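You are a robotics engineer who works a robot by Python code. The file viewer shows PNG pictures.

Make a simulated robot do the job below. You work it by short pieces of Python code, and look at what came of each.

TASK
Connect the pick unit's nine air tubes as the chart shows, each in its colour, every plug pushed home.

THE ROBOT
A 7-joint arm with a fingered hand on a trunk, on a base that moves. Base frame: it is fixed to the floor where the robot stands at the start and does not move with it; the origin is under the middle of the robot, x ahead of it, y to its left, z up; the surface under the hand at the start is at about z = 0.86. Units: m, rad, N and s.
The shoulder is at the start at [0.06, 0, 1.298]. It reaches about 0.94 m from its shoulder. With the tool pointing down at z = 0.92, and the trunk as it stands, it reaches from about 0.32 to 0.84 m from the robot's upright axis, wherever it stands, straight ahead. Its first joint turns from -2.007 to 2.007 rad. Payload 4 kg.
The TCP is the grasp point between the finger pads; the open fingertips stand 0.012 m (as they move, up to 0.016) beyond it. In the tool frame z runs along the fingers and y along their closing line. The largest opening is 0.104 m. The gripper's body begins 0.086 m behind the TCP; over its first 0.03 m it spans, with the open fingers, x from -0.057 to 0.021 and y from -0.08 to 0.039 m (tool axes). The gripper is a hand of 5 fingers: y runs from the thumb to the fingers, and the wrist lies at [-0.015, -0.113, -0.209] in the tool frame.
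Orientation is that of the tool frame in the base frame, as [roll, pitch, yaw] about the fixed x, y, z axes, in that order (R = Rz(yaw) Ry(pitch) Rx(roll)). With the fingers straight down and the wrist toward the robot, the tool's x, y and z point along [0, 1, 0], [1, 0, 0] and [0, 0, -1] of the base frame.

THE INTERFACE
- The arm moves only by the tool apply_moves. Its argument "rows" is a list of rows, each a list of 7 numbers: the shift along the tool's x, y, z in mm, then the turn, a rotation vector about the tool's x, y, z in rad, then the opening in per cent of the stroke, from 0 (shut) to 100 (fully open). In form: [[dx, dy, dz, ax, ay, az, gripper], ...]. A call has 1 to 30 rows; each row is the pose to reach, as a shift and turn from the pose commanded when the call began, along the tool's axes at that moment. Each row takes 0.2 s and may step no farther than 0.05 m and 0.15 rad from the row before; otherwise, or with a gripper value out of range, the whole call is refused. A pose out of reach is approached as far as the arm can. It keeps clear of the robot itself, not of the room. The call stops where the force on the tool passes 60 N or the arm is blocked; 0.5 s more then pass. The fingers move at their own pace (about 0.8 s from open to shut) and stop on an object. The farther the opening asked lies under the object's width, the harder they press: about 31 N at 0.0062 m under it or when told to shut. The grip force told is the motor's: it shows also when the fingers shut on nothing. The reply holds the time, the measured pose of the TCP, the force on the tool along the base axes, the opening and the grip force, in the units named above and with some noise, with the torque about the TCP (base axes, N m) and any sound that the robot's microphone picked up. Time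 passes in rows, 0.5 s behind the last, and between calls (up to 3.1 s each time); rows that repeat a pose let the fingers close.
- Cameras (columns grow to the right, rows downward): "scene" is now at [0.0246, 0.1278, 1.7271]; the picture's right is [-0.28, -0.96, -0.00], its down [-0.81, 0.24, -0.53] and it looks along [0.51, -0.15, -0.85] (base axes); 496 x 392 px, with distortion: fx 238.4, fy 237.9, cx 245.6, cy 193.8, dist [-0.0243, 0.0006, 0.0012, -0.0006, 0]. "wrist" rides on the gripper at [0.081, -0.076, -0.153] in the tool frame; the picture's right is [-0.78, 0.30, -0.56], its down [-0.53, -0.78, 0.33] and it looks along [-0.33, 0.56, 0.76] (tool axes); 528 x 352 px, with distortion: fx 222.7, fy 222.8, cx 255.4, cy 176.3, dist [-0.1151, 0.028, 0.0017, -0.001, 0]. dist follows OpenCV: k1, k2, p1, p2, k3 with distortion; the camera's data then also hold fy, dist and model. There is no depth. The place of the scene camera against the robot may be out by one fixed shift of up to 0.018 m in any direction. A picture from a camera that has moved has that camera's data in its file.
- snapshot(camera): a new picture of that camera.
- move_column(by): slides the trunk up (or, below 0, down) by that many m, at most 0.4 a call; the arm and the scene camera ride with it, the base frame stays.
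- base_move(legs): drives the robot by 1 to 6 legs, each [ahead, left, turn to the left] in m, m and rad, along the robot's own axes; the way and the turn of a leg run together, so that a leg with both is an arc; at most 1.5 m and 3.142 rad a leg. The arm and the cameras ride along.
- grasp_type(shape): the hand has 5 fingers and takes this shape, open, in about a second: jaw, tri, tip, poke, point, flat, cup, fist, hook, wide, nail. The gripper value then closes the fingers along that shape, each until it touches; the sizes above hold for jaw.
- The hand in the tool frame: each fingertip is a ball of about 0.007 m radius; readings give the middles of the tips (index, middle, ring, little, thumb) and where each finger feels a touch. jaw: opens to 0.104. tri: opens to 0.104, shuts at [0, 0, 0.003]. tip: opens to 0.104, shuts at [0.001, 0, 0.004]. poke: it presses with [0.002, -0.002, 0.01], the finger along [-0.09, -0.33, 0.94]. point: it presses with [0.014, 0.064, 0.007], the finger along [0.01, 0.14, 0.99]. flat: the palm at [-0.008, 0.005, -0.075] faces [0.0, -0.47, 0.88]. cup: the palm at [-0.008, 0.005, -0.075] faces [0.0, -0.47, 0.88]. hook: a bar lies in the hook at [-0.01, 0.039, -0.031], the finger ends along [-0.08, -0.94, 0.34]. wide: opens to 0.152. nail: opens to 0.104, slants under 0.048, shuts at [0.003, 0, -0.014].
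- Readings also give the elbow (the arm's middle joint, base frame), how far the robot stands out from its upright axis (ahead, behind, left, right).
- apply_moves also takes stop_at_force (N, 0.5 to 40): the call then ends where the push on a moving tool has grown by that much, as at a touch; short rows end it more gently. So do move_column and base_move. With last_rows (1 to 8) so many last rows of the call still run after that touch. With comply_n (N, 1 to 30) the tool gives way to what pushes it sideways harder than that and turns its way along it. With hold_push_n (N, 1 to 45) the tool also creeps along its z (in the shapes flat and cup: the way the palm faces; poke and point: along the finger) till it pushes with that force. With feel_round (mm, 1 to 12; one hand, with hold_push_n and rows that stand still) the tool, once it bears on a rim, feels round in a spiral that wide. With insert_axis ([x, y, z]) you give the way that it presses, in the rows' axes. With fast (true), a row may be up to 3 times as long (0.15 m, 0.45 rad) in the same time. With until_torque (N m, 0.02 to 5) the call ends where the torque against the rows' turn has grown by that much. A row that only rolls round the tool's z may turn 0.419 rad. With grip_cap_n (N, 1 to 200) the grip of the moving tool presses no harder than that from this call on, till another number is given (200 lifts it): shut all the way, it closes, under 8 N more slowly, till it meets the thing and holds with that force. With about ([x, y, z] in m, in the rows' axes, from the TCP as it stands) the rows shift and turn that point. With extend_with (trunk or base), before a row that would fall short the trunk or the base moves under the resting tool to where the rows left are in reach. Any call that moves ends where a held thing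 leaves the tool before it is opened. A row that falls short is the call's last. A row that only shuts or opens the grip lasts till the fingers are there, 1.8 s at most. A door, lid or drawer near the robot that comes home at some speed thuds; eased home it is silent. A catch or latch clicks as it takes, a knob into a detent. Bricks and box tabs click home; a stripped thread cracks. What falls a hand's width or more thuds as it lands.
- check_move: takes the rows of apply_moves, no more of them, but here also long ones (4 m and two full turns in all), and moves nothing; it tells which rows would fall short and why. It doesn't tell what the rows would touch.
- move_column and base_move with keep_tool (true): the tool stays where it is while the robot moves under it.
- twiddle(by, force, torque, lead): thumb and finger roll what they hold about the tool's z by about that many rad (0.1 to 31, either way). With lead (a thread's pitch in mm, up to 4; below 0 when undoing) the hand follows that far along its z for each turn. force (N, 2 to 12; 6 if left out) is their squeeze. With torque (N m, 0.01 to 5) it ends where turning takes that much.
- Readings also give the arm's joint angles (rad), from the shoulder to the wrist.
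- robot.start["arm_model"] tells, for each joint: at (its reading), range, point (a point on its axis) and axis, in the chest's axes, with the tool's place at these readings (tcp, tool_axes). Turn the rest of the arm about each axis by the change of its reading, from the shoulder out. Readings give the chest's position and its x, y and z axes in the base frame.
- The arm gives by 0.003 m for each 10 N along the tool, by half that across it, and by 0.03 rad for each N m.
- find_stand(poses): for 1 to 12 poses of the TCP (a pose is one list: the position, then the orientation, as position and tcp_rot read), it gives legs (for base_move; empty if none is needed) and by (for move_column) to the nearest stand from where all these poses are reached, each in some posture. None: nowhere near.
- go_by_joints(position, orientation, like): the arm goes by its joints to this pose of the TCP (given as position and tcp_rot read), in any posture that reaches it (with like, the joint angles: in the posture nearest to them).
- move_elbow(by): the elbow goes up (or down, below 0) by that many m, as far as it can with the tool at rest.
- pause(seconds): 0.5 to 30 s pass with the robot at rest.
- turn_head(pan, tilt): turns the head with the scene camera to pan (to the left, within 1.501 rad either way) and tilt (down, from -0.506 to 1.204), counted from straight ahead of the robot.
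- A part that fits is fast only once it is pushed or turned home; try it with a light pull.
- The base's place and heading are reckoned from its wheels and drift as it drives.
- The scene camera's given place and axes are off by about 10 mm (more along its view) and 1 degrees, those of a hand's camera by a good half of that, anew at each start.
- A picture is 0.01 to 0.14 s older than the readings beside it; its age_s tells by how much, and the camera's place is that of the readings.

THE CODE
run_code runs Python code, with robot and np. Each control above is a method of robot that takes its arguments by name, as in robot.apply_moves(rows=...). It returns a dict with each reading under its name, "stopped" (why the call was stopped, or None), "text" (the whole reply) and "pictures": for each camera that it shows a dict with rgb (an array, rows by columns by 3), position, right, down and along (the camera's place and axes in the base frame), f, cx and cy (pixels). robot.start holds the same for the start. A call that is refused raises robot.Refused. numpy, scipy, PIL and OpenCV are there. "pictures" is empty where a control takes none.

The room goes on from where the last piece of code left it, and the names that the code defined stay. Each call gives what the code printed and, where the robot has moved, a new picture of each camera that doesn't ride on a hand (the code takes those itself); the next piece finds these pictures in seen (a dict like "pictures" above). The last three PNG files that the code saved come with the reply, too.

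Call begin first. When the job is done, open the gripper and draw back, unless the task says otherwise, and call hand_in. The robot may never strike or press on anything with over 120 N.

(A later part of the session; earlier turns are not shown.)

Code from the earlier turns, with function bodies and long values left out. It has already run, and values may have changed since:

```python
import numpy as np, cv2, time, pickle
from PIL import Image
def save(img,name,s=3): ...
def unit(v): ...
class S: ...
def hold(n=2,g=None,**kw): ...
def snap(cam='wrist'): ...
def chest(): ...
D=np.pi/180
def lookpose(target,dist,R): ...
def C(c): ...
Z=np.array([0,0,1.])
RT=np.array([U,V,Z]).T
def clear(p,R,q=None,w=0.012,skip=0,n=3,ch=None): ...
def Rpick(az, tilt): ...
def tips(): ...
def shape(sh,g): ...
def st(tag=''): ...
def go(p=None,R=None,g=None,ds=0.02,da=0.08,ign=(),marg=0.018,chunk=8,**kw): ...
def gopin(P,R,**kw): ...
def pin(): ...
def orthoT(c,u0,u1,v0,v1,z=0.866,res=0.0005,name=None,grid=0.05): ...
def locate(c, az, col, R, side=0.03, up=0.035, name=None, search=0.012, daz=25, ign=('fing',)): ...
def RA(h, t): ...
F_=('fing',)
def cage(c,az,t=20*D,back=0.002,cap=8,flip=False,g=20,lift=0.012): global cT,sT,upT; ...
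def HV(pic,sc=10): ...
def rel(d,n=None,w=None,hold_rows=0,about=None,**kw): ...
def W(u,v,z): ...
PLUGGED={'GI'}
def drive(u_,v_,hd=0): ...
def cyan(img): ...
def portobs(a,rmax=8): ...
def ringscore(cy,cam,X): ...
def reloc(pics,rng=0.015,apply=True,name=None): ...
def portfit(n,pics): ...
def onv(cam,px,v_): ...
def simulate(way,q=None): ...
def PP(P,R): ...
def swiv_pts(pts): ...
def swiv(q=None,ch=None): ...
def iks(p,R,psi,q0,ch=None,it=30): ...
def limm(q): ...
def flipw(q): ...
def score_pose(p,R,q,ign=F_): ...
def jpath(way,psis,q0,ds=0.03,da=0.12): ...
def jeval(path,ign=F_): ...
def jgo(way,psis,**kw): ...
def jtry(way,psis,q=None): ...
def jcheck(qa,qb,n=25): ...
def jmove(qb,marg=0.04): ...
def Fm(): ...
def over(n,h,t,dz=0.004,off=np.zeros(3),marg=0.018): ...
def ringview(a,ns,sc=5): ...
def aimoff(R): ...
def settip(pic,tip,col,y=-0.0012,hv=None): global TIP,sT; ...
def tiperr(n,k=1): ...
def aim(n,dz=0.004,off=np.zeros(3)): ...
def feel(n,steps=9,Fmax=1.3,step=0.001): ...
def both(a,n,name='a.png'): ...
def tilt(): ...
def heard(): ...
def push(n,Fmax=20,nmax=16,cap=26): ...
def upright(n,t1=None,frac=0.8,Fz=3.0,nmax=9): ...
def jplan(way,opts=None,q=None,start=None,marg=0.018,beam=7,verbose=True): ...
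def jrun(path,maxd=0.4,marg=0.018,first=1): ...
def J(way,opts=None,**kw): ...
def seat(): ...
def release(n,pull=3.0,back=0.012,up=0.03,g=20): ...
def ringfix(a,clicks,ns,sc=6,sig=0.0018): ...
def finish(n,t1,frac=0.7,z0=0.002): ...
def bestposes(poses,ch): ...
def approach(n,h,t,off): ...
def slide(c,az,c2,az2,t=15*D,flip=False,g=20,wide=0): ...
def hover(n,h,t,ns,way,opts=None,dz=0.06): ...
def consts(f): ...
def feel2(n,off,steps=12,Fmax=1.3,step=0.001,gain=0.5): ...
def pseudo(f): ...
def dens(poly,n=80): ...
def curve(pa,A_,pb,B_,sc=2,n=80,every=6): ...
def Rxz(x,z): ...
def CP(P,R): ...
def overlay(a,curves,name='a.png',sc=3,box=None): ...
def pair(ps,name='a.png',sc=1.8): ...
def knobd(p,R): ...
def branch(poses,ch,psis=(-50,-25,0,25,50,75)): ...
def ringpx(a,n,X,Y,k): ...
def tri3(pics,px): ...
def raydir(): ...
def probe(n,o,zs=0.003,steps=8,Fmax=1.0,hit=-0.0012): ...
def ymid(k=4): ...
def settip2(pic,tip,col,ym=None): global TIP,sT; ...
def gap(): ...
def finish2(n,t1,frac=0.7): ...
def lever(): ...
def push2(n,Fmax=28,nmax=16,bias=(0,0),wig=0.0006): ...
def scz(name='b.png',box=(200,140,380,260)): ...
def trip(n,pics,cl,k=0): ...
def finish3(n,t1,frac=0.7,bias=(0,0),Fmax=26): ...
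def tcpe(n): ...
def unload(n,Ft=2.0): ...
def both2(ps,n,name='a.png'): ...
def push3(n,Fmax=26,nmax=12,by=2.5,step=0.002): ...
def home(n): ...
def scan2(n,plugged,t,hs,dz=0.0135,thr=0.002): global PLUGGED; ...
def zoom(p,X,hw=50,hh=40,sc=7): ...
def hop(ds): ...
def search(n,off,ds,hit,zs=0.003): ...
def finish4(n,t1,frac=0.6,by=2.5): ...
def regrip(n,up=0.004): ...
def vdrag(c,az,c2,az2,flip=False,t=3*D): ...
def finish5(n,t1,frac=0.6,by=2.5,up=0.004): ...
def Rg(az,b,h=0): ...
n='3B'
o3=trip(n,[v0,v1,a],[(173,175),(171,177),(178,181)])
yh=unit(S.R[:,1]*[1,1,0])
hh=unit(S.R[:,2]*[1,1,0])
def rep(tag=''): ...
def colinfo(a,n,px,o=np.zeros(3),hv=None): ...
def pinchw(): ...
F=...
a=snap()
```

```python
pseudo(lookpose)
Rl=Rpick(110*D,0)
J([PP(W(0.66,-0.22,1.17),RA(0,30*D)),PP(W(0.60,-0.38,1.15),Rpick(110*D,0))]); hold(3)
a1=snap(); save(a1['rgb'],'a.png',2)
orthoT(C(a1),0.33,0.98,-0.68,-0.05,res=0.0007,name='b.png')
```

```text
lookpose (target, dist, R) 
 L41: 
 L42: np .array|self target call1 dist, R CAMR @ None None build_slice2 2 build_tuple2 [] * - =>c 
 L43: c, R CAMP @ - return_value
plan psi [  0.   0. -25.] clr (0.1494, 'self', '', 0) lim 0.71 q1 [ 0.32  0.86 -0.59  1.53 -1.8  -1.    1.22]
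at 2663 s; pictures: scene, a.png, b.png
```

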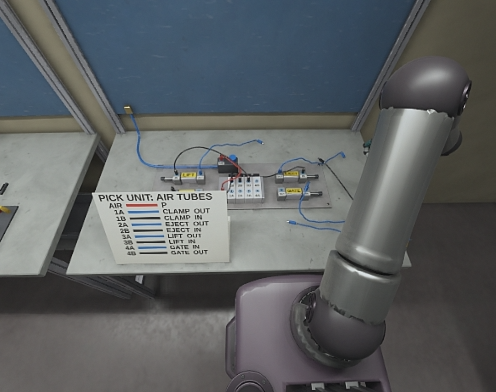

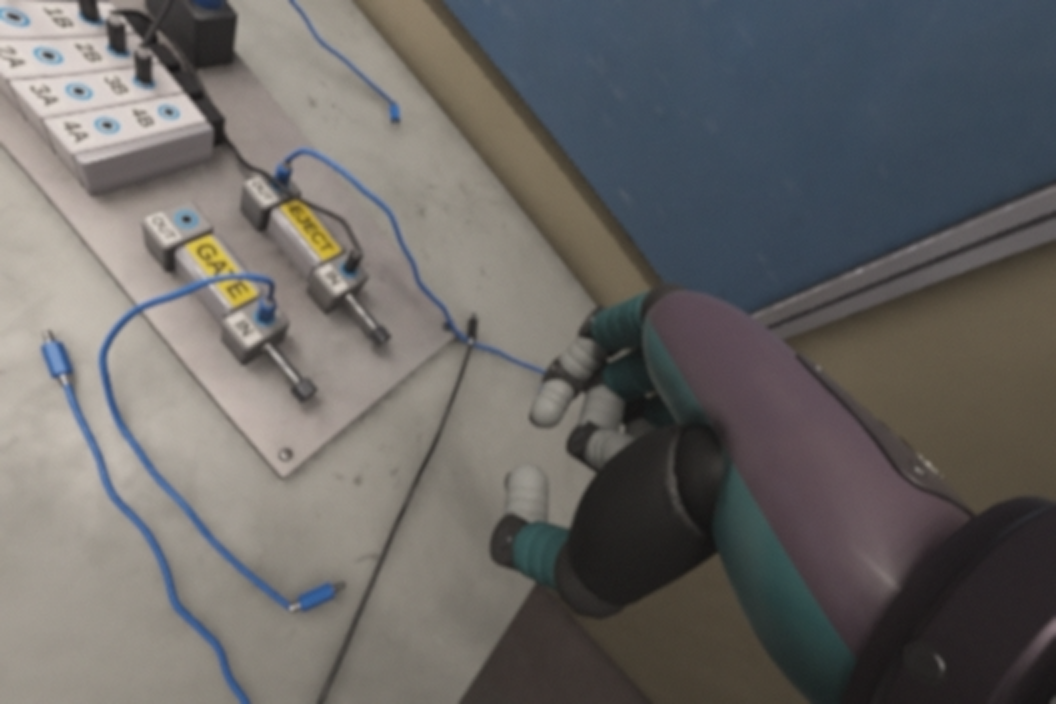

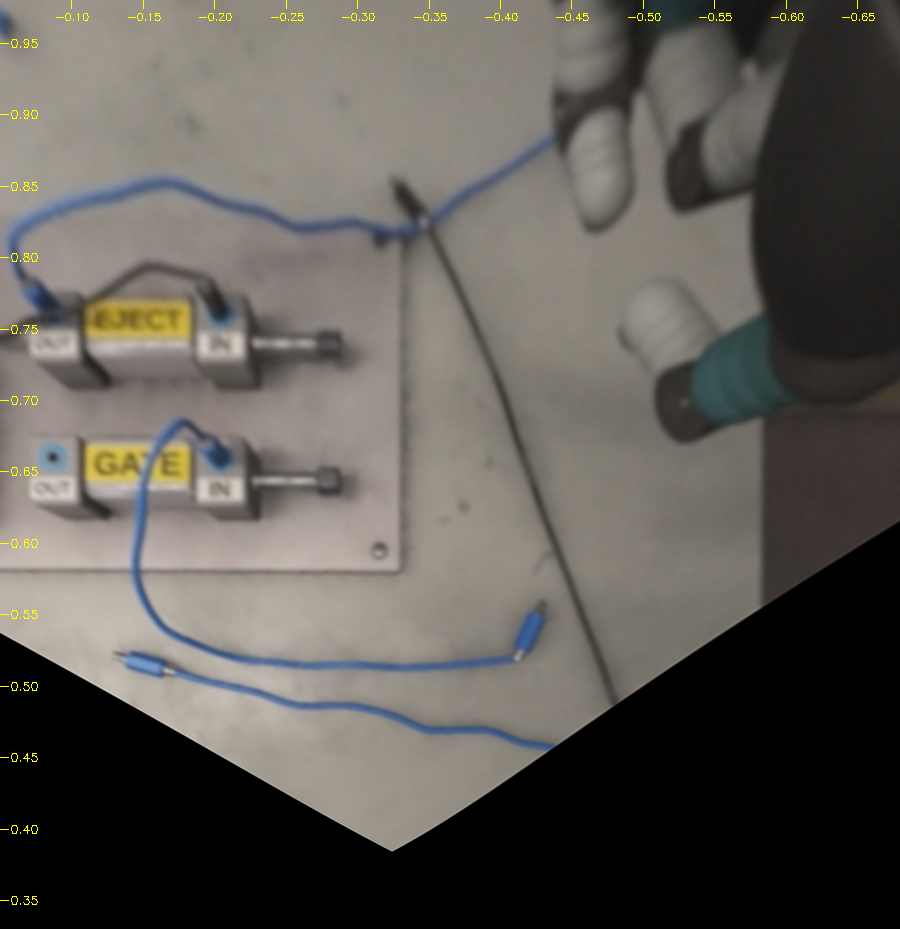

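```python
TIP=np.array([0.028,-0.001,-0.005]); hs=range(-50,56,5)
print('4B, GO free ',scan2('4B',PLUGGED,69,hs))
print('4B, GO in   ',scan2('4B',PLUGGED|{'GO'},69,hs))
print('GO, 4B free ',scan2('GO',PLUGGED,69,hs))
print('GO, 4B in   ',scan2('GO',PLUGGED|{'4B'},69,hs))
P_=PLUGGED|{'4B','GO'}
for m in ('1A','2A','3A','4A'):
    print(m,scan2(m,P_,69,hs)); P_=P_|{m}
J([PP(W(0.42,-0.50,1.0),Rpick(150*D,5*D))]); hold(3)
a1=snap(); save(a1['rgb'],'a.png',2)
orthoT(C(a1),0.33,0.60,-0.63,-0.33,res=0.0004,name='b.png',grid=0.02)
```

```text
4B, GO free  15:4plug3B 20:6plug3B 25:9plug3B 30:8gate
4B, GO in    15:4plug3B 20:6plug3B 25:8plugGO 30:4plugGO
GO, 4B free  -50:15manif -45:15manif -40:15manif -35:15manif -30:15manif -25:16manif -20:16manif -15:17manif -10:19manif -5:20manif 0:22table 5:22table 10:22table 15:22table 20:22table 25:21plugGI 30:18plugGI 35:17plugGI 40:13plate 45:10plate 50:5rodG
GO, 4B in    -50:15manif -45:15manif -40:15manif -35:15manif -30:15manif -25:16manif -20:16manif -15:17manif -10:19manif -5:20manif 0:22table 5:22table 10:22table 15:22table 20:22table 25:21plugGI 30:18plugGI 35:17plugGI 40:13plate 45:10plate 50:5rodG
1A 15:4plugP 20:6plugP 25:9plugP 30:11plugP 35:13plugP 40:14plug2B 45:10plate
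2A 15:4plug1A 20:6plug1A 25:9plug1A 30:11plug1A 35:13plug1A 40:14plug3B 45:10plate
3A 15:4plug2A 20:6plug2A 25:9plug2A 30:11plug2A 35:13plug2A 40:14plug4B 45:10plate
4A 15:4plug3A 20:6plug3A 25:9plug3A 30:11plug3A 35:13plug3A 40:14plate 45:10plate
plan psi [-24. -25.] clr (0.0924, 'self', '', 7) lim 0.58 q1 [ 0.85  1.3  -0.44  1.1  -2.22 -1.43  0.58]
at 2668 s; pictures: scene, a.png, b.png
```

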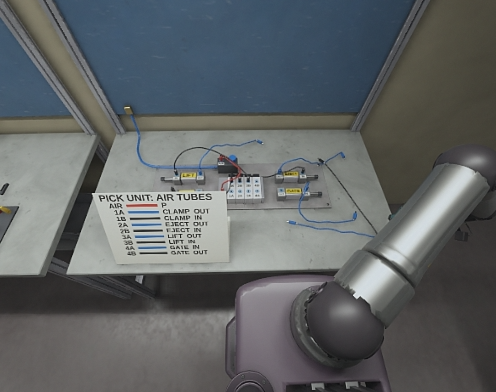

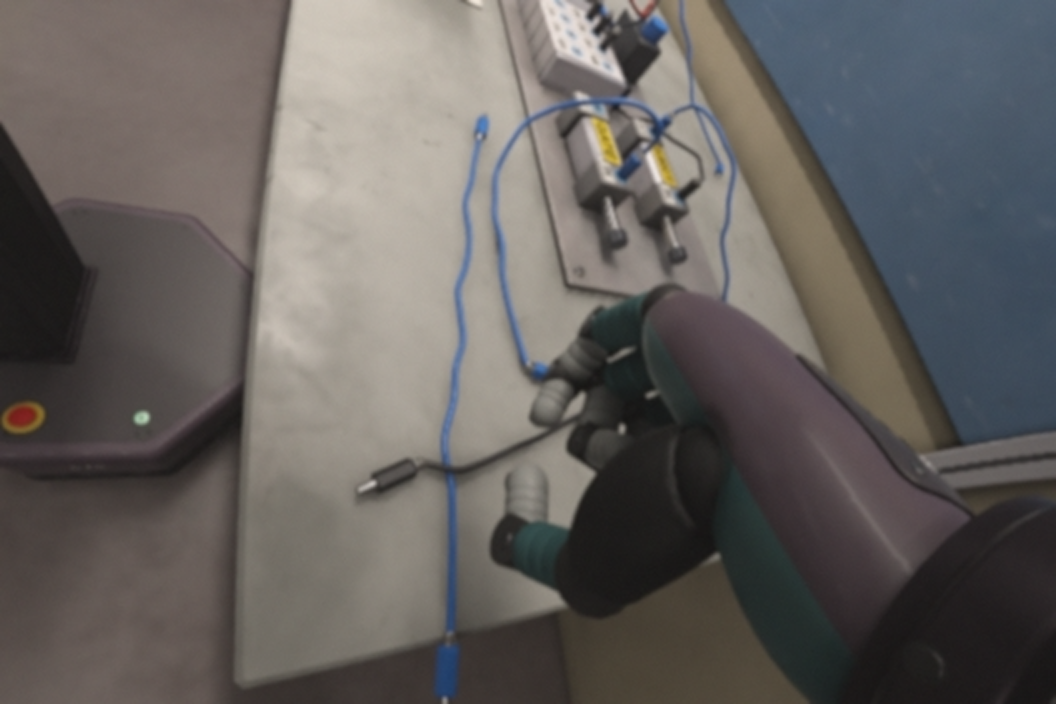

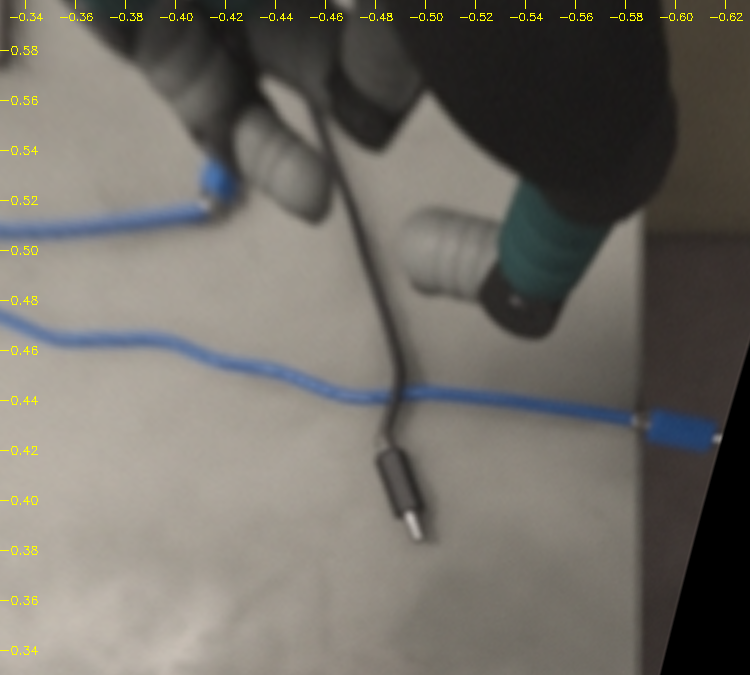

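```python
c=W(0.407,-0.490,0.866); az=200*D; R=Rpick(az,14*D)
shape('nail',20)
branch([PP(c,R)],chest())
J([PP(c+Z*0.07,R)],[(-25,-15)])
c1,az1=locate(c,az,'black',R,side=0.025,up=0.035,name='b.png'); print(S.q, swiv()/D)
a=snap(); orthoT(C(a),0.36,0.46,-0.55,-0.43,res=0.00015,name='c.png',grid=0.01)
```

```text
-50:0.38/0.04(-2.3,-1.6,0.2) -25:0.16/0.15(-2.7,-1.6,0.3) 0:-0.27/0.27(-3.1,-1.5,0.4) 25:0.13/0.39(2.7,-1.6,0.5) 50:0.38/0.38(2.3,-1.6,0.6) 75:0.27/0.27(1.9,-1.7,0.7)
plan psi [-26. -25.] clr (0.0543, 'self', '', 6) lim 0.14 q1 [ 0.71  1.53 -0.41  0.81 -2.72 -1.56  0.24]
plug uv [ 0.3934 -0.4992  0.866 ] az 204.2 q 0.26
[ 0.656  1.627 -0.541  0.702 -2.562 -1.607  0.243] -33.248193776722424
at 2674 s; pictures: scene, b.png, c.png
```

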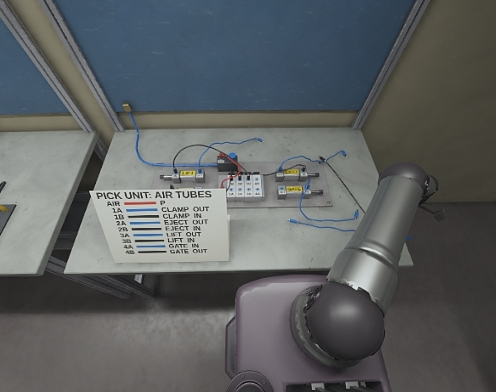

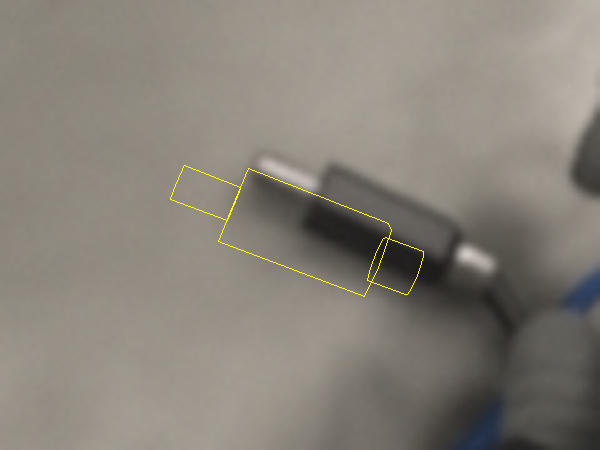

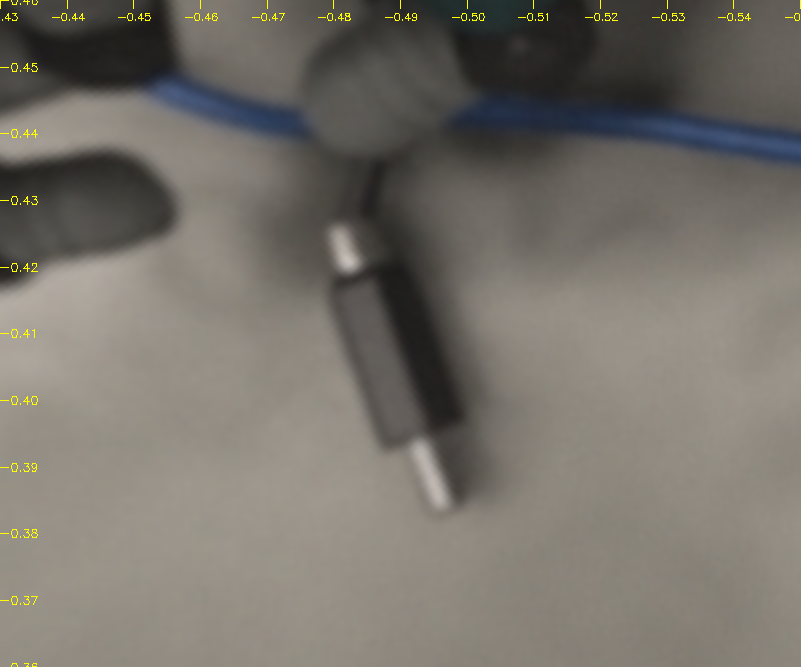

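```python
c=W(0.4068,-0.489,0.866)
cage(c,200*D,t=14*D,back=0.004); seat(); tips()
hold(1,0,grip_cap_n=22); gopin(pin()+Z*0.04+RT@np.array([0.008,0.004,0]),S.R,ign=F_,ds=0.012); hold(3); st(); tips()
a=snap(); save(a['rgb'],'a.png',2); HV(a).save('b.png')
```

```text
down: z 0.8544 stopped [None, None, None, None, [-0.0017, -0.0212, -0.0065]]
  pin z 0.8672945695654009 [None, None, None, None, [-0.0024, -0.0199, -0.0082]]
shut uv [ 0.4103 -0.4878  0.8526] F [-0.09, -0.23, 2.97] w 0.0092 gf 5.0 touch [[0.0025, 0.008, -0.0117], None, None, None, [0.0022, -0.0078, -0.0129]] stop None
up uv [ 0.409  -0.4902  0.8638] F [0.31, 0.0, 0.11] w 0.0094 gf 3.7 touch [[0.002, 0.0059, -0.0136], None, None, None, [0.0031, -0.0081, -0.0126]] stop None
seated uv [ 0.409  -0.4902  0.8638] F [0.08, 0.03, -0.18] w 0.0076 gf 5.9 touch [[0.0038, 0.0048, -0.012], None, None, None, [0.0018, -0.0078, -0.0141]] stop None
  tips [0.0034, 0.0104, -0.0128] [0.003, -0.0132, -0.0144]
 uv [ 0.4172 -0.4842  0.9047] F [-0.13, 0.23, 0.05] w 0.007 gf 9.7 touch [[0.0033, 0.0051, -0.012], None, None, None, [0.0028, -0.0075, -0.0133]] stop None
  tips [0.0051, 0.0087, -0.0137] [0.003, -0.0132, -0.0144]
at 2691 s; pictures: scene, a.png, b.png
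```

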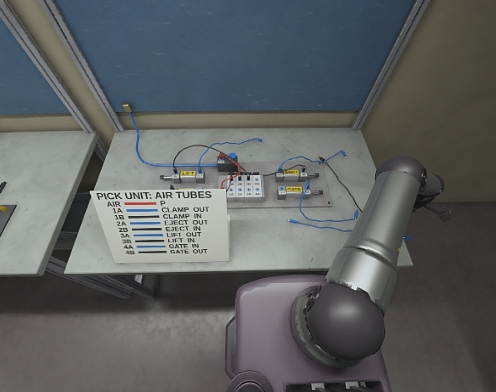

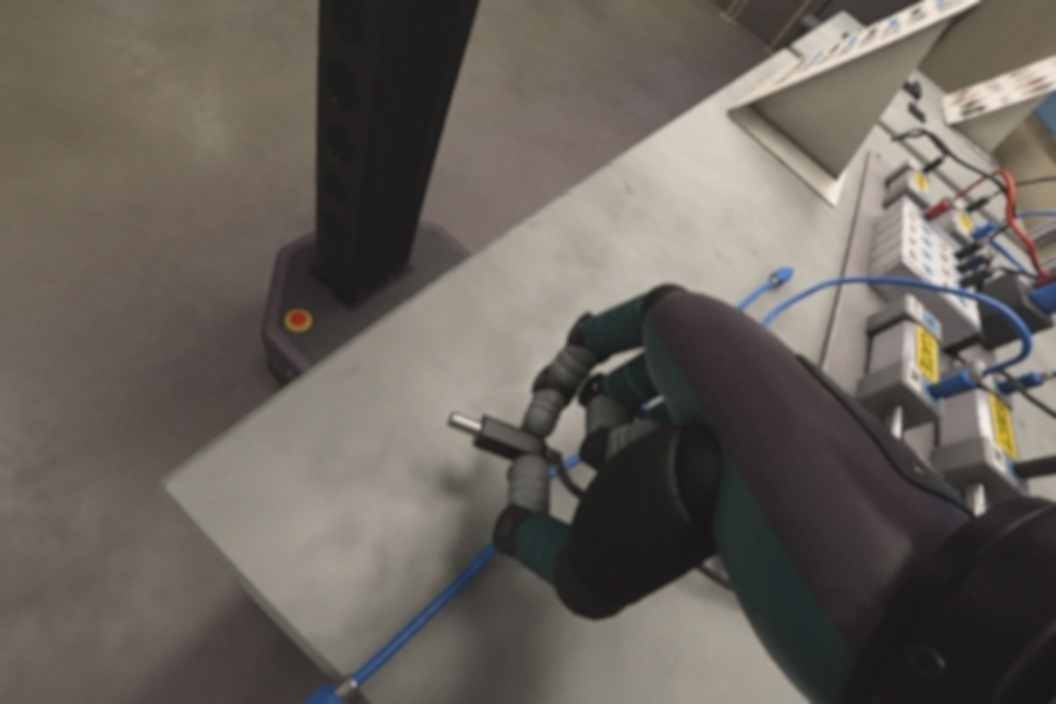

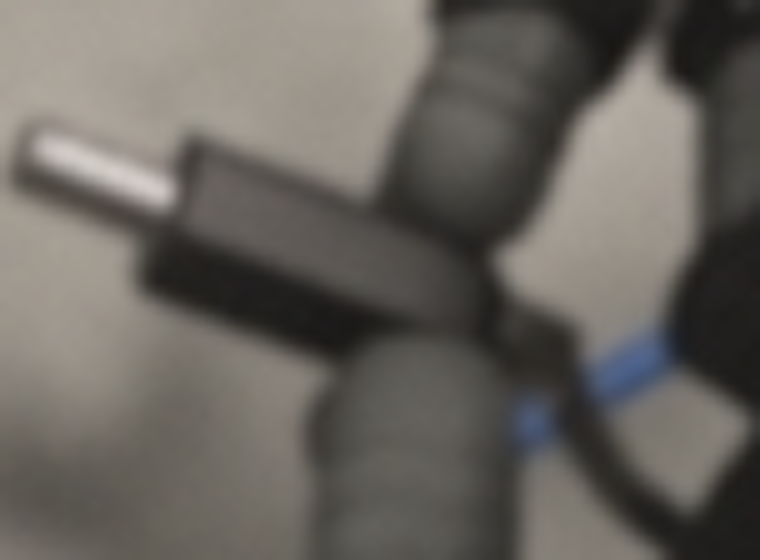

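```python
settip2(a,(15,155),(575,365))
n='GO'
way=[PP(W(0.49,-0.44,1.02),Rpick(195*D,25*D)),PP(W(0.58,-0.30,1.12),RA(10*D,25*D)),PP(W(0.63,-0.15,1.12),RA(5*D,45*D))]
J(way,[(-35,-25),(-25,-10),(-10,0,10)]); hold(3); st(); v0=snap()
J([PP(W(0.625,-0.125,1.07),RA(0*D,55*D))],[(0,10,20)]); hold(4); v1=snap(); st()
pair([v0,v1]); HV(v1).save('b.png')
```

```text
ym -0.0014 TIP [ 0.0334 -0.0011  0.0029] theta 64.0 len 0.0455 axis z -0.0119
plan psi [-39. -35. -25. -10.] clr (0.0537, 'self', '', 0) lim 0.15 q1 [ 0.21  0.78 -0.25  1.82 -1.61 -1.08 -0.37]
 uv [ 0.6424 -0.1484  1.1116] F [0.24, -0.09, -0.23] w 0.0056 gf 10.0 touch [[0.0012, 0.0035, -0.0099], None, None, None, [0.0034, -0.0068, -0.0084]] stop None
plan psi [-11.   0.] clr (0.1498, 'self', '', 1) lim 0.73 q1 [ 0.36  0.94  0.    1.93 -1.27 -0.99 -0.87]
 uv [ 0.6387 -0.124   1.0647] F [0.09, -0.02, -0.17] w 0.0055 gf 10.2 touch [[0.0038, 0.0043, -0.0097], None, None, None, [0.0047, -0.007, -0.0097]] stop None
at 2706 s; pictures: scene, a.png, b.png
```

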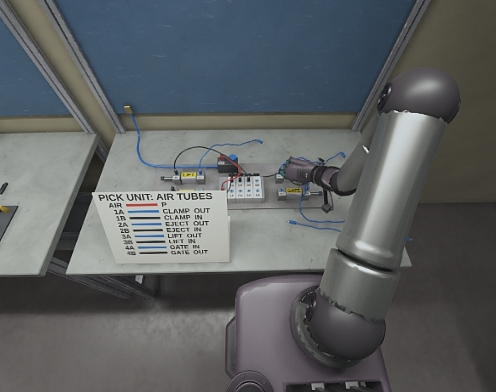

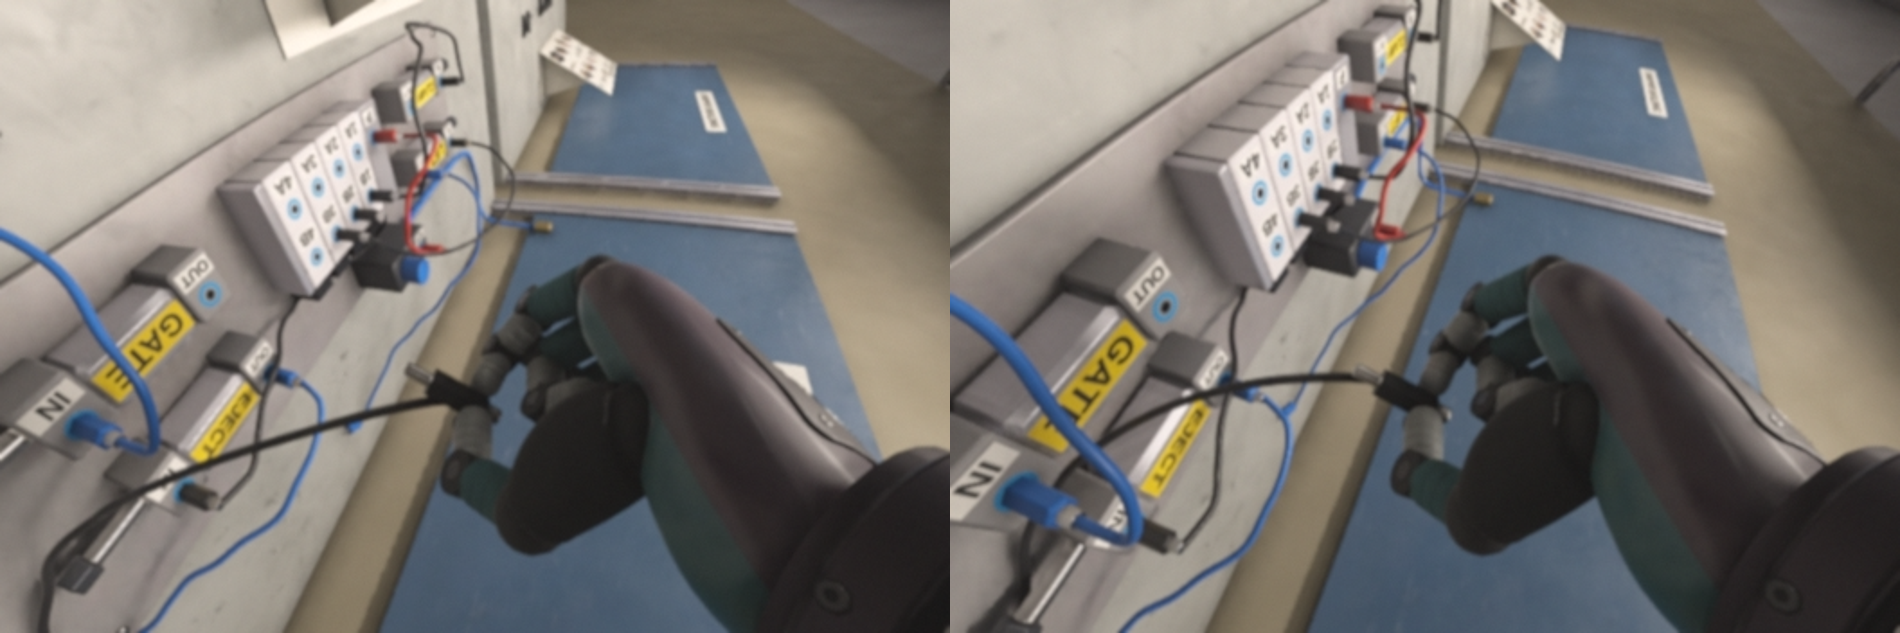

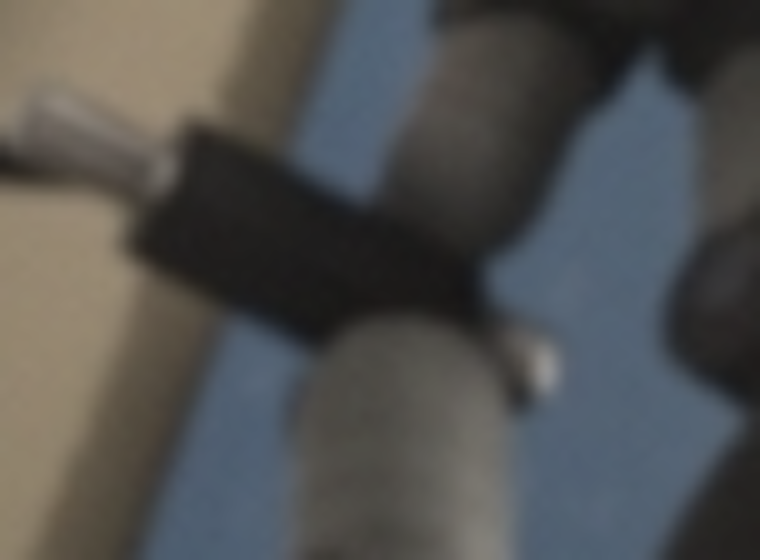

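```python
settip2(v1,(22,112),(555,380))
a=hover(n,0,72,[n],[],[(0,10,20)],dz=0.06)
Image.fromarray(np.hstack([ringview(p,[n],6) for p in (v0,v1,a)])).save('c.png'); save(a['rgb'],'b.png',2)
```

```text
ym -0.0012 TIP [ 0.0363 -0.0009 -0.0036] theta 78.7 len 0.0463 axis z -0.0103
plan psi [-1.  0.] clr (0.0795, 'table', 'h58', 2) lim 0.7 q1 [ 0.34  1.35  0.    1.76 -1.03 -1.31 -1.35]
 uv [ 0.6472 -0.107   0.9751] F [-0.36, 0.08, -0.13] w 0.0049 gf 10.4 touch [[0.0008, 0.0039, -0.0093], None, None, None, [0.0029, -0.0072, -0.0096]] stop None
[(0.0553, 'gate', 'h1'), (0.0568, 'plugGI', 'h16'), (0.0601, 'manif', 'h6')] 0
at 2711 s; pictures: scene, a.png, c.png, b.png
```

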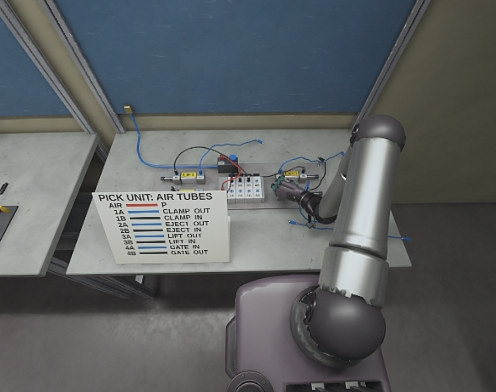

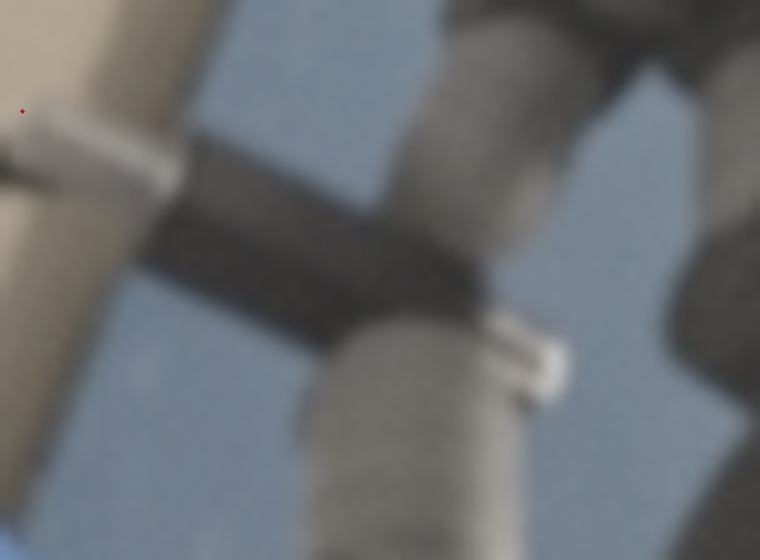

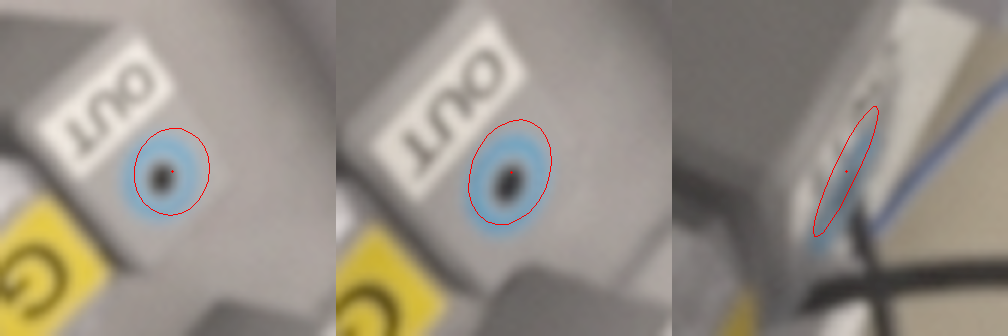

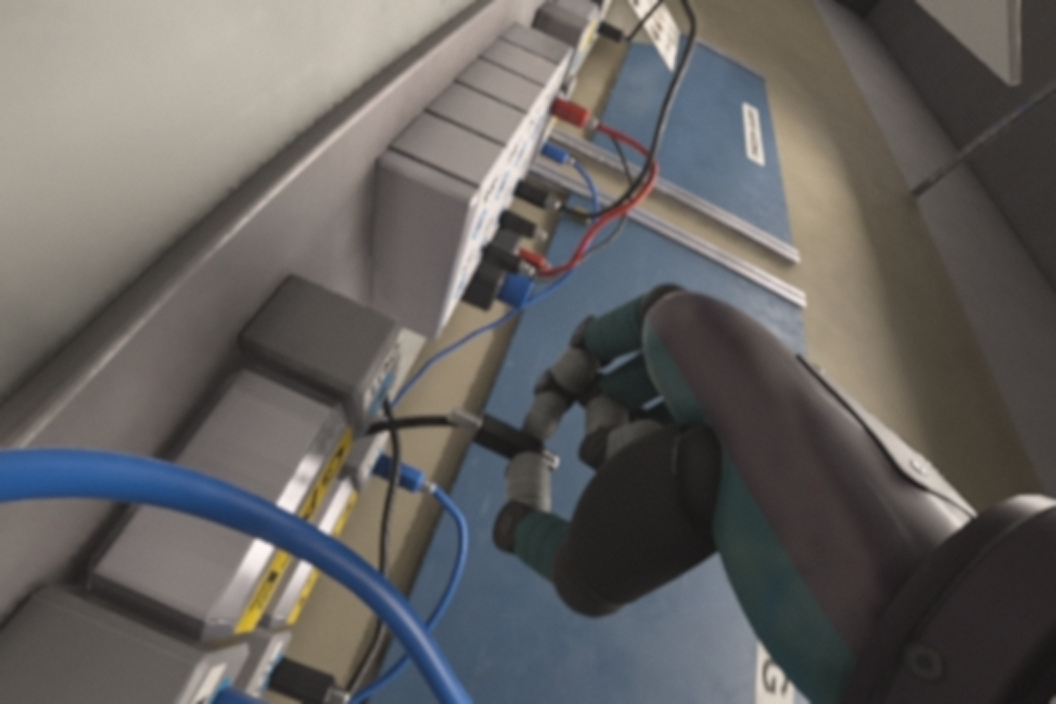

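```python
o3=trip(n,[v0,v1,a],[(162,179),(172,184),(172,187)])
settip2(a,(17,133),(565,372))
off=o3*[1,1,0]+raydir()*(-0.001)
a=approach(n,0,72,off); save(a['rgb'],'c.png',2)
```

```text
GO off [-0.7 -2.7  0.9] [array([ 0.6, -0.1]), array([-0.7, -0.1]), array([-0. ,  0.4])]
ym -0.0011 TIP [ 0.0348 -0.0008  0.0001] theta 71.3 len 0.0457 axis z -0.0106
[(0.0338, 'gate', 'h1'), (0.0389, 'table', 'h58'), (0.043, 'manif', 'h6')]
at 2714 s; pictures: scene, b.png, c.png
```

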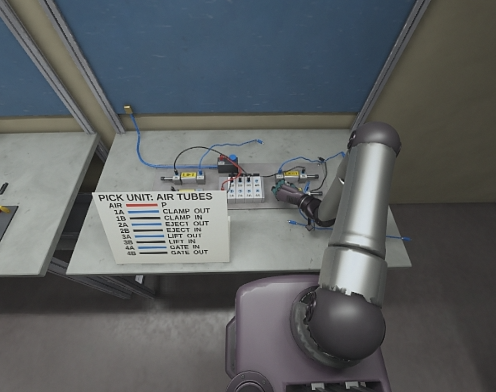

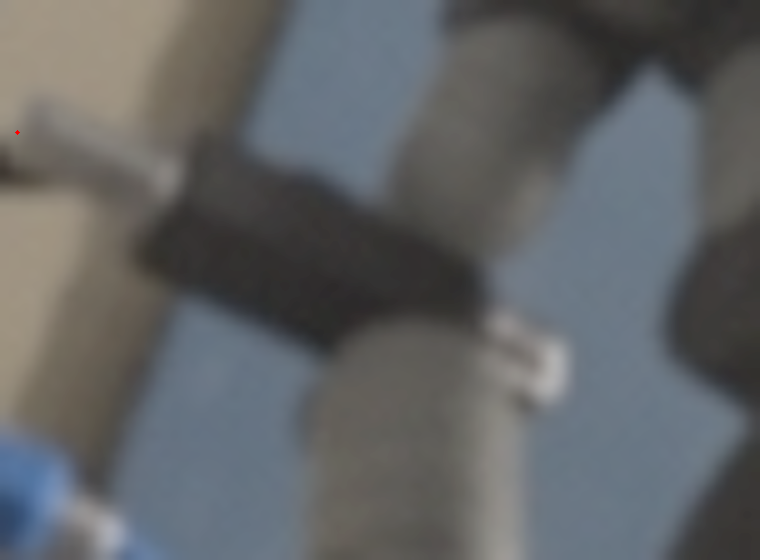

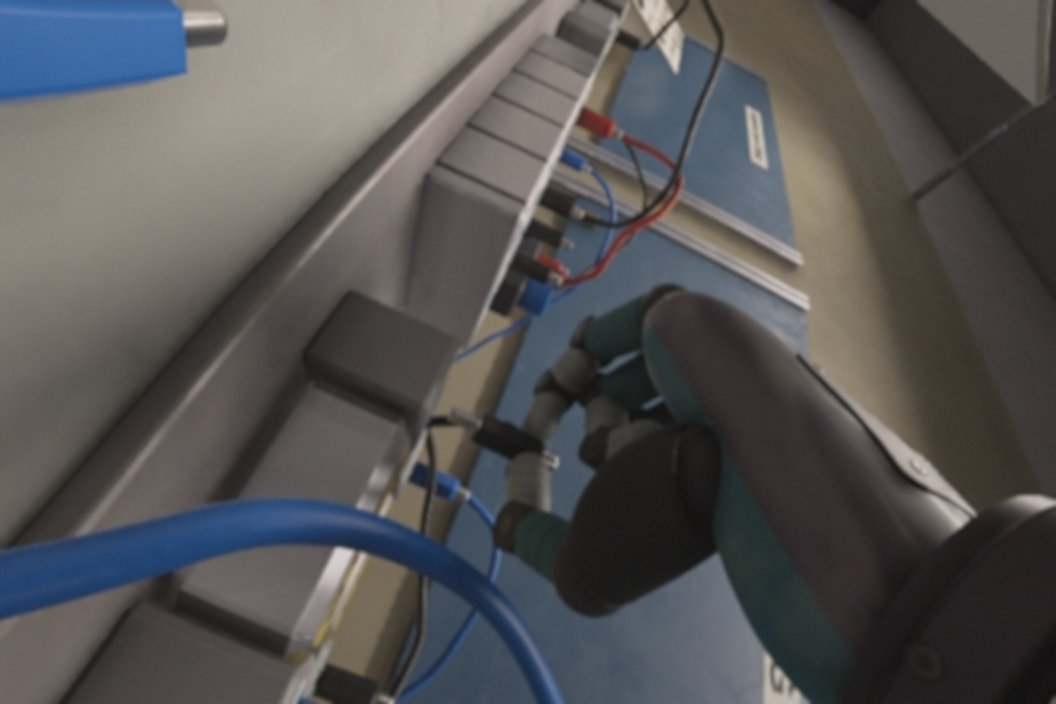

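```python
settip2(a,(21,124),(565,372))
off=o3*[1,1,0]+raydir()*(-0.001); hit=o3[2]-0.0015
yh=unit(S.R[:,1]*[1,1,0]); hh=unit(S.R[:,2]*[1,1,0])
ok,a=probe(n,off,zs=0.005,steps=10,hit=hit); o=off
if not ok: ok,a,o=search(n,off,(-0.002,0.002,-0.004),hit)
print(ok, tiperr(n)[0]@RT*1000, Fm(), gap()); both(a,n)
```

```text
ym -0.0011 TIP [ 0.0354 -0.0008 -0.0016] theta 73.6 len 0.0458 axis z -0.0111
aim err [ 0.8 -0.8  0.3] F0 [-0.13  0.19  0.26]
  feel cmd 4.0 [0.9 0.4 4.5] F [ 0.   0.1 -0.1] gf 10.7 w 0.0049
  feel cmd 3.0 [-0.6 -0.3  3.1] F [ 0.1 -0.1 -0. ] gf 11.0 w 0.0049
  feel cmd 2.0 [-0.7 -0.4  1.8] F [-0.1 -0.4 -0.2] gf 10.7 w 0.0049
  feel cmd 1.0 [-0.5  0.1  1.1] F [ 0.3  0.3 -0.2] gf 11.2 w 0.0049
  feel cmd 0.0 [0.6 0.6 1. ] F [0.2 0.1 0.1] gf 10.8 w 0.0049
  feel cmd -1.0 [ 0.2 -0.3 -1. ] F [ 0.2 -0.1  0.8] gf 11.0 w 0.0052
  feel cmd -2.0 [ 0.1 -0.2 -1.1] F [-0.1  0.4  1.8] gf 11.3 w 0.0051
True [-1.5348 -3.3085 -1.0515] [-0.13  0.44  1.81] 0.020723899247004653
at 2725 s; pictures: scene, a.png
```

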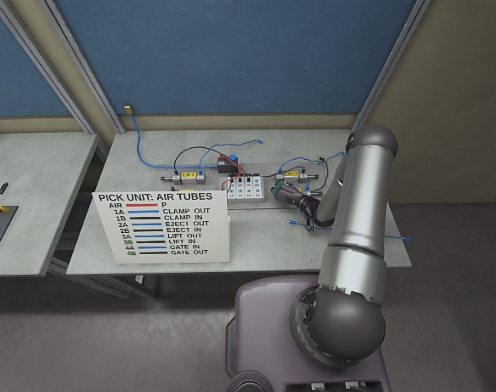

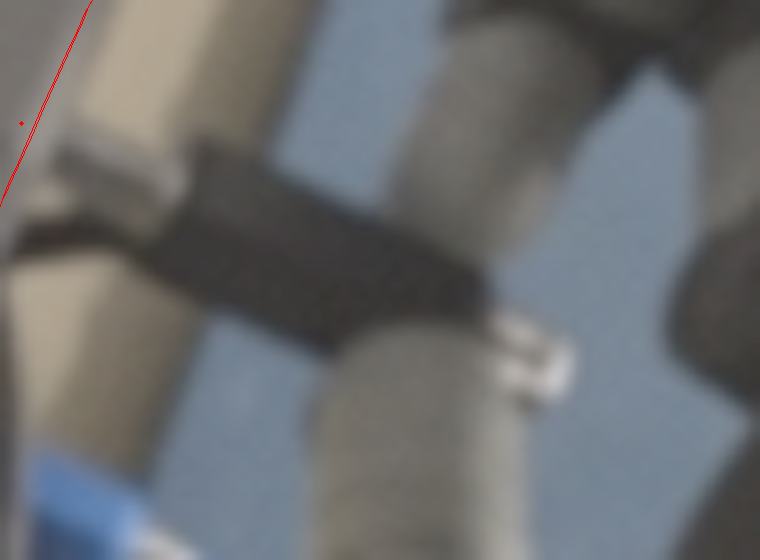

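```python
def pushn(Fmax=20,nmax=12,step=0.0015,by=0.08,y0=0.0):
    S.snapped=False; F=Fm()
    for k in range(nmax):
        rel(-Z*step+yh*np.clip((F@yh-by*F[2]-y0)*0.0003,-0.0006,0.0006)+hh*np.clip(F@hh*0.0003,-0.0006,0.0006),n=1,hold_rows=2); hd=heard(); F=rep('dn')
        if any('snap' in h for h in hd): S.snapped=True
        if S.snapped or F[2]>Fmax or np.hypot(*F[:2])>7 or S.r['stopped']: break
    return S.snapped
hold(3,0,grip_cap_n=30); F=rep(); print(pinchw())
pushn(5,5,0.001,0); print(pinchw())
a=snap(); both(a,n)
```

```text
h 9.6 y -3.2 z 30.7 | Fh 0.3 Fy 0.3 Fz 1.3 [0.003, 0.0092, -0.0123] [0.0022, -0.0114, -0.0146] 13.4 []
[ 1.1 -1.7 30.9]
dn h 10.1 y -2.9 z 30.5 | Fh -0.5 Fy -0.3 Fz 2.2 [0.0044, 0.0088, -0.0132] [0.0022, -0.0114, -0.0146] 30.0 []
dn h 11.3 y -2.5 z 29.9 | Fh -0.7 Fy 0.0 Fz 4.2 [0.0028, 0.0085, -0.0124] [0.0022, -0.0114, -0.0146] 29.7 []
dn h 11.9 y -2.5 z 29.3 | Fh -0.4 Fy 0.1 Fz 5.8 [0.0028, 0.0085, -0.0124] [0.0026, -0.0117, -0.015] 30.2 []
[ 3.4 -1.1 30.3]
at 2728 s; pictures: scene, a.png
```

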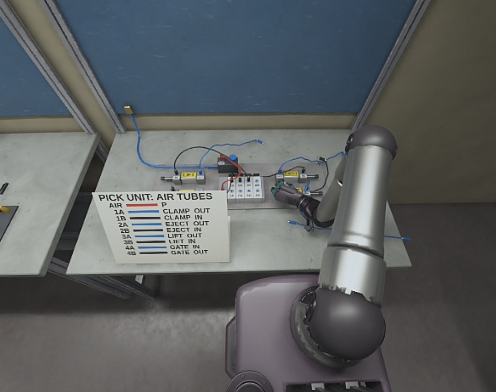

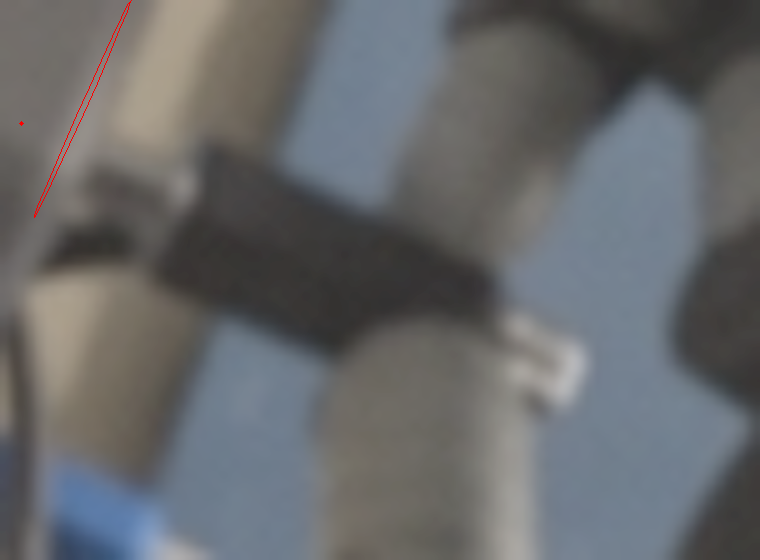

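```python
for px in [(580,375),(490,335),(180,215),(85,172)]: colinfo(a,n,px,o3)
rel(Z*0.001-hh*0.001,n=1,hold_rows=3); F=rep(); print(pinchw())
rel(-hh*0.001+yh*0.0004,n=1,hold_rows=3); F=rep(); print(pinchw())
a=snap(); both(a,n)
```

```text
height 42.1  lateral(left of ray) -1.5 ray az 24
height 34.4  lateral(left of ray) -1.4 ray az 24
height 9.0  lateral(left of ray) -2.3 ray az 24
height 1.1  lateral(left of ray) -2.2 ray az 24
 h 10.7 y -1.2 z 29.5 | Fh 0.6 Fy 0.3 Fz 3.7 [0.0028, 0.0085, -0.0124] [0.0025, -0.0117, -0.0141] 30.5 []
[ 2.4  0.2 29.8]
 h 9.7 y -2.1 z 28.9 | Fh 1.2 Fy -0.6 Fz 1.4 [0.0037, 0.0086, -0.0129] [0.0033, -0.012, -0.0148] 30.5 []
[ 1.7 -0.8 28.8]
at 2731 s; pictures: scene, a.png
```

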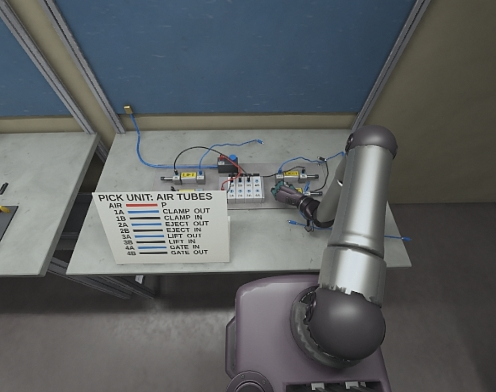

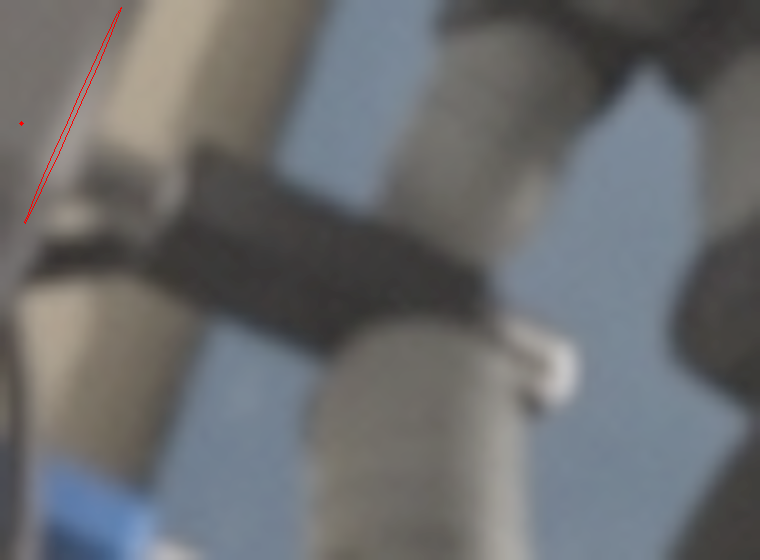

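```python
ok=pushn(20,14); print(ok,clear(S.p,S.R,S.q,n=3)); a=snap(); both(a,n)
```

```text
dn h 9.8 y -2.2 z 28.7 | Fh 0.6 Fy -1.0 Fz 3.9 [0.0037, 0.0086, -0.0129] [0.0033, -0.012, -0.0148] 29.2 []
dn h 10.0 y -1.6 z 27.5 | Fh 0.4 Fy -1.1 Fz 4.7 [0.0037, 0.0086, -0.0129] [0.0033, -0.012, -0.0148] 29.6 []
dn h 10.0 y -1.5 z 27.1 | Fh 0.4 Fy -1.1 Fz 7.4 [0.0037, 0.0086, -0.0129] [0.0014, -0.0117, -0.0154] 29.4 []
dn h 9.0 y -1.6 z 25.4 | Fh -0.5 Fy 0.2 Fz 9.9 [0.0037, 0.0086, -0.0129] [0.0019, -0.0108, -0.0149] 29.6 []
dn h 8.9 y -1.5 z 24.9 | Fh -1.5 Fy 0.7 Fz 11.9 [0.0037, 0.0086, -0.0129] [0.0019, -0.0108, -0.0149] 30.2 []
dn h 9.2 y -1.5 z 26.1 | Fh -1.5 Fy 1.4 Fz 13.9 [0.0037, 0.0086, -0.0129] [0.0016, -0.0103, -0.0148] 30.1 []
dn h 8.4 y -0.8 z 24.9 | Fh -1.9 Fy 0.8 Fz 15.7 [0.0035, 0.0087, -0.0133] [0.0016, -0.0103, -0.0148] 30.3 []
dn h 9.6 y -2.0 z 22.8 | Fh -1.2 Fy -0.2 Fz 16.5 [0.0035, 0.0087, -0.0133] [0.0016, -0.0103, -0.0148] 30.0 []
dn h 7.8 y -2.5 z 19.2 | Fh -0.4 Fy -0.3 Fz 11.7 [0.0035, 0.0087, -0.0133] [0.0018, -0.0114, -0.0146] 30.1 ['heard: snap']
True [(0.013, 'gate', 'h1'), (0.0172, 'table', 'h58'), (0.0279, 'manif', 'h6')]
at 2737 s; pictures: scene, a.png
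```

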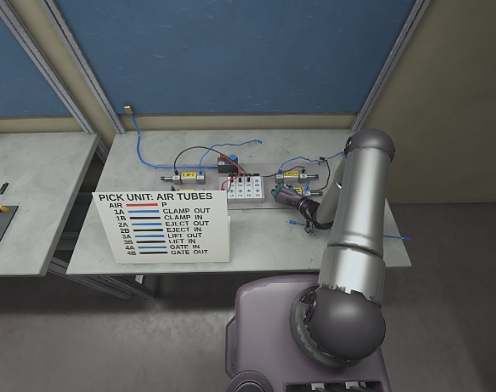

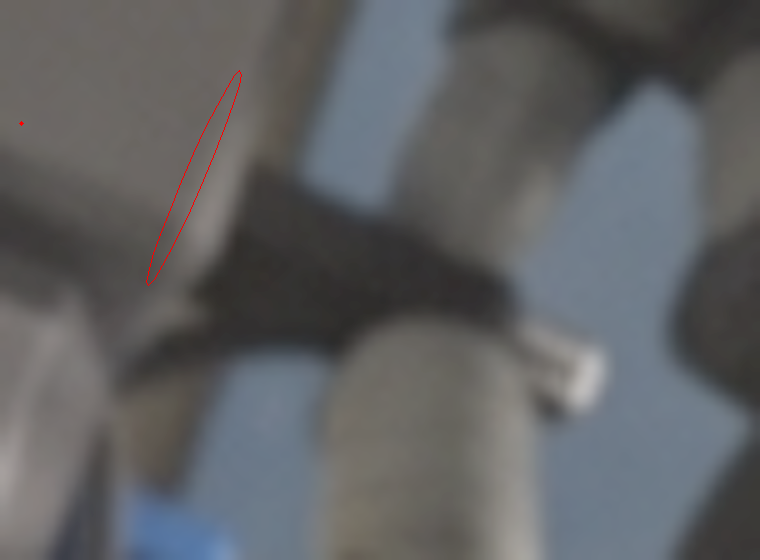

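```python
colinfo(a,n,(600,378),o3); home(n)
print(release(n,back=0.012,up=0.035,g=20))
go(S.p-hh*0.01+Z*0.06,S.R,ign=F_,marg=0.012); hold(2); b=snap()
J([PP(W(0.62,-0.15,1.13),RA(0*D,45*D))],[(0,10,20)]); hold(3)
a=snap(); pair([b,a]); scz(box=(200,120,420,270))
```

```text
height 34.6  lateral(left of ray) 0.2 ray az 24
  home? [-0.1 -0.  13. ] [ 7.6 -2.5 19.2] []
  home? [ 0.4 -0.  15.4] [ 7.5 -2.5 19.1] []
pull [ 0.66  0.13 -3.83] steps 3 tip [ -3.9  -4.3 -11. ]
released uv [ 0.6353 -0.1104  0.9711] F [0.0, 0.5, 0.0] w 0.0209 gf 0.0 touch None stop None
True
plan psi [-1.  0.] clr (0.1348, 'self', '', 0) lim 0.68 q1 [ 0.41  0.73  0.    1.9  -1.62 -0.89 -0.4 ]
at 2754 s; pictures: scene, a.png, b.png
```

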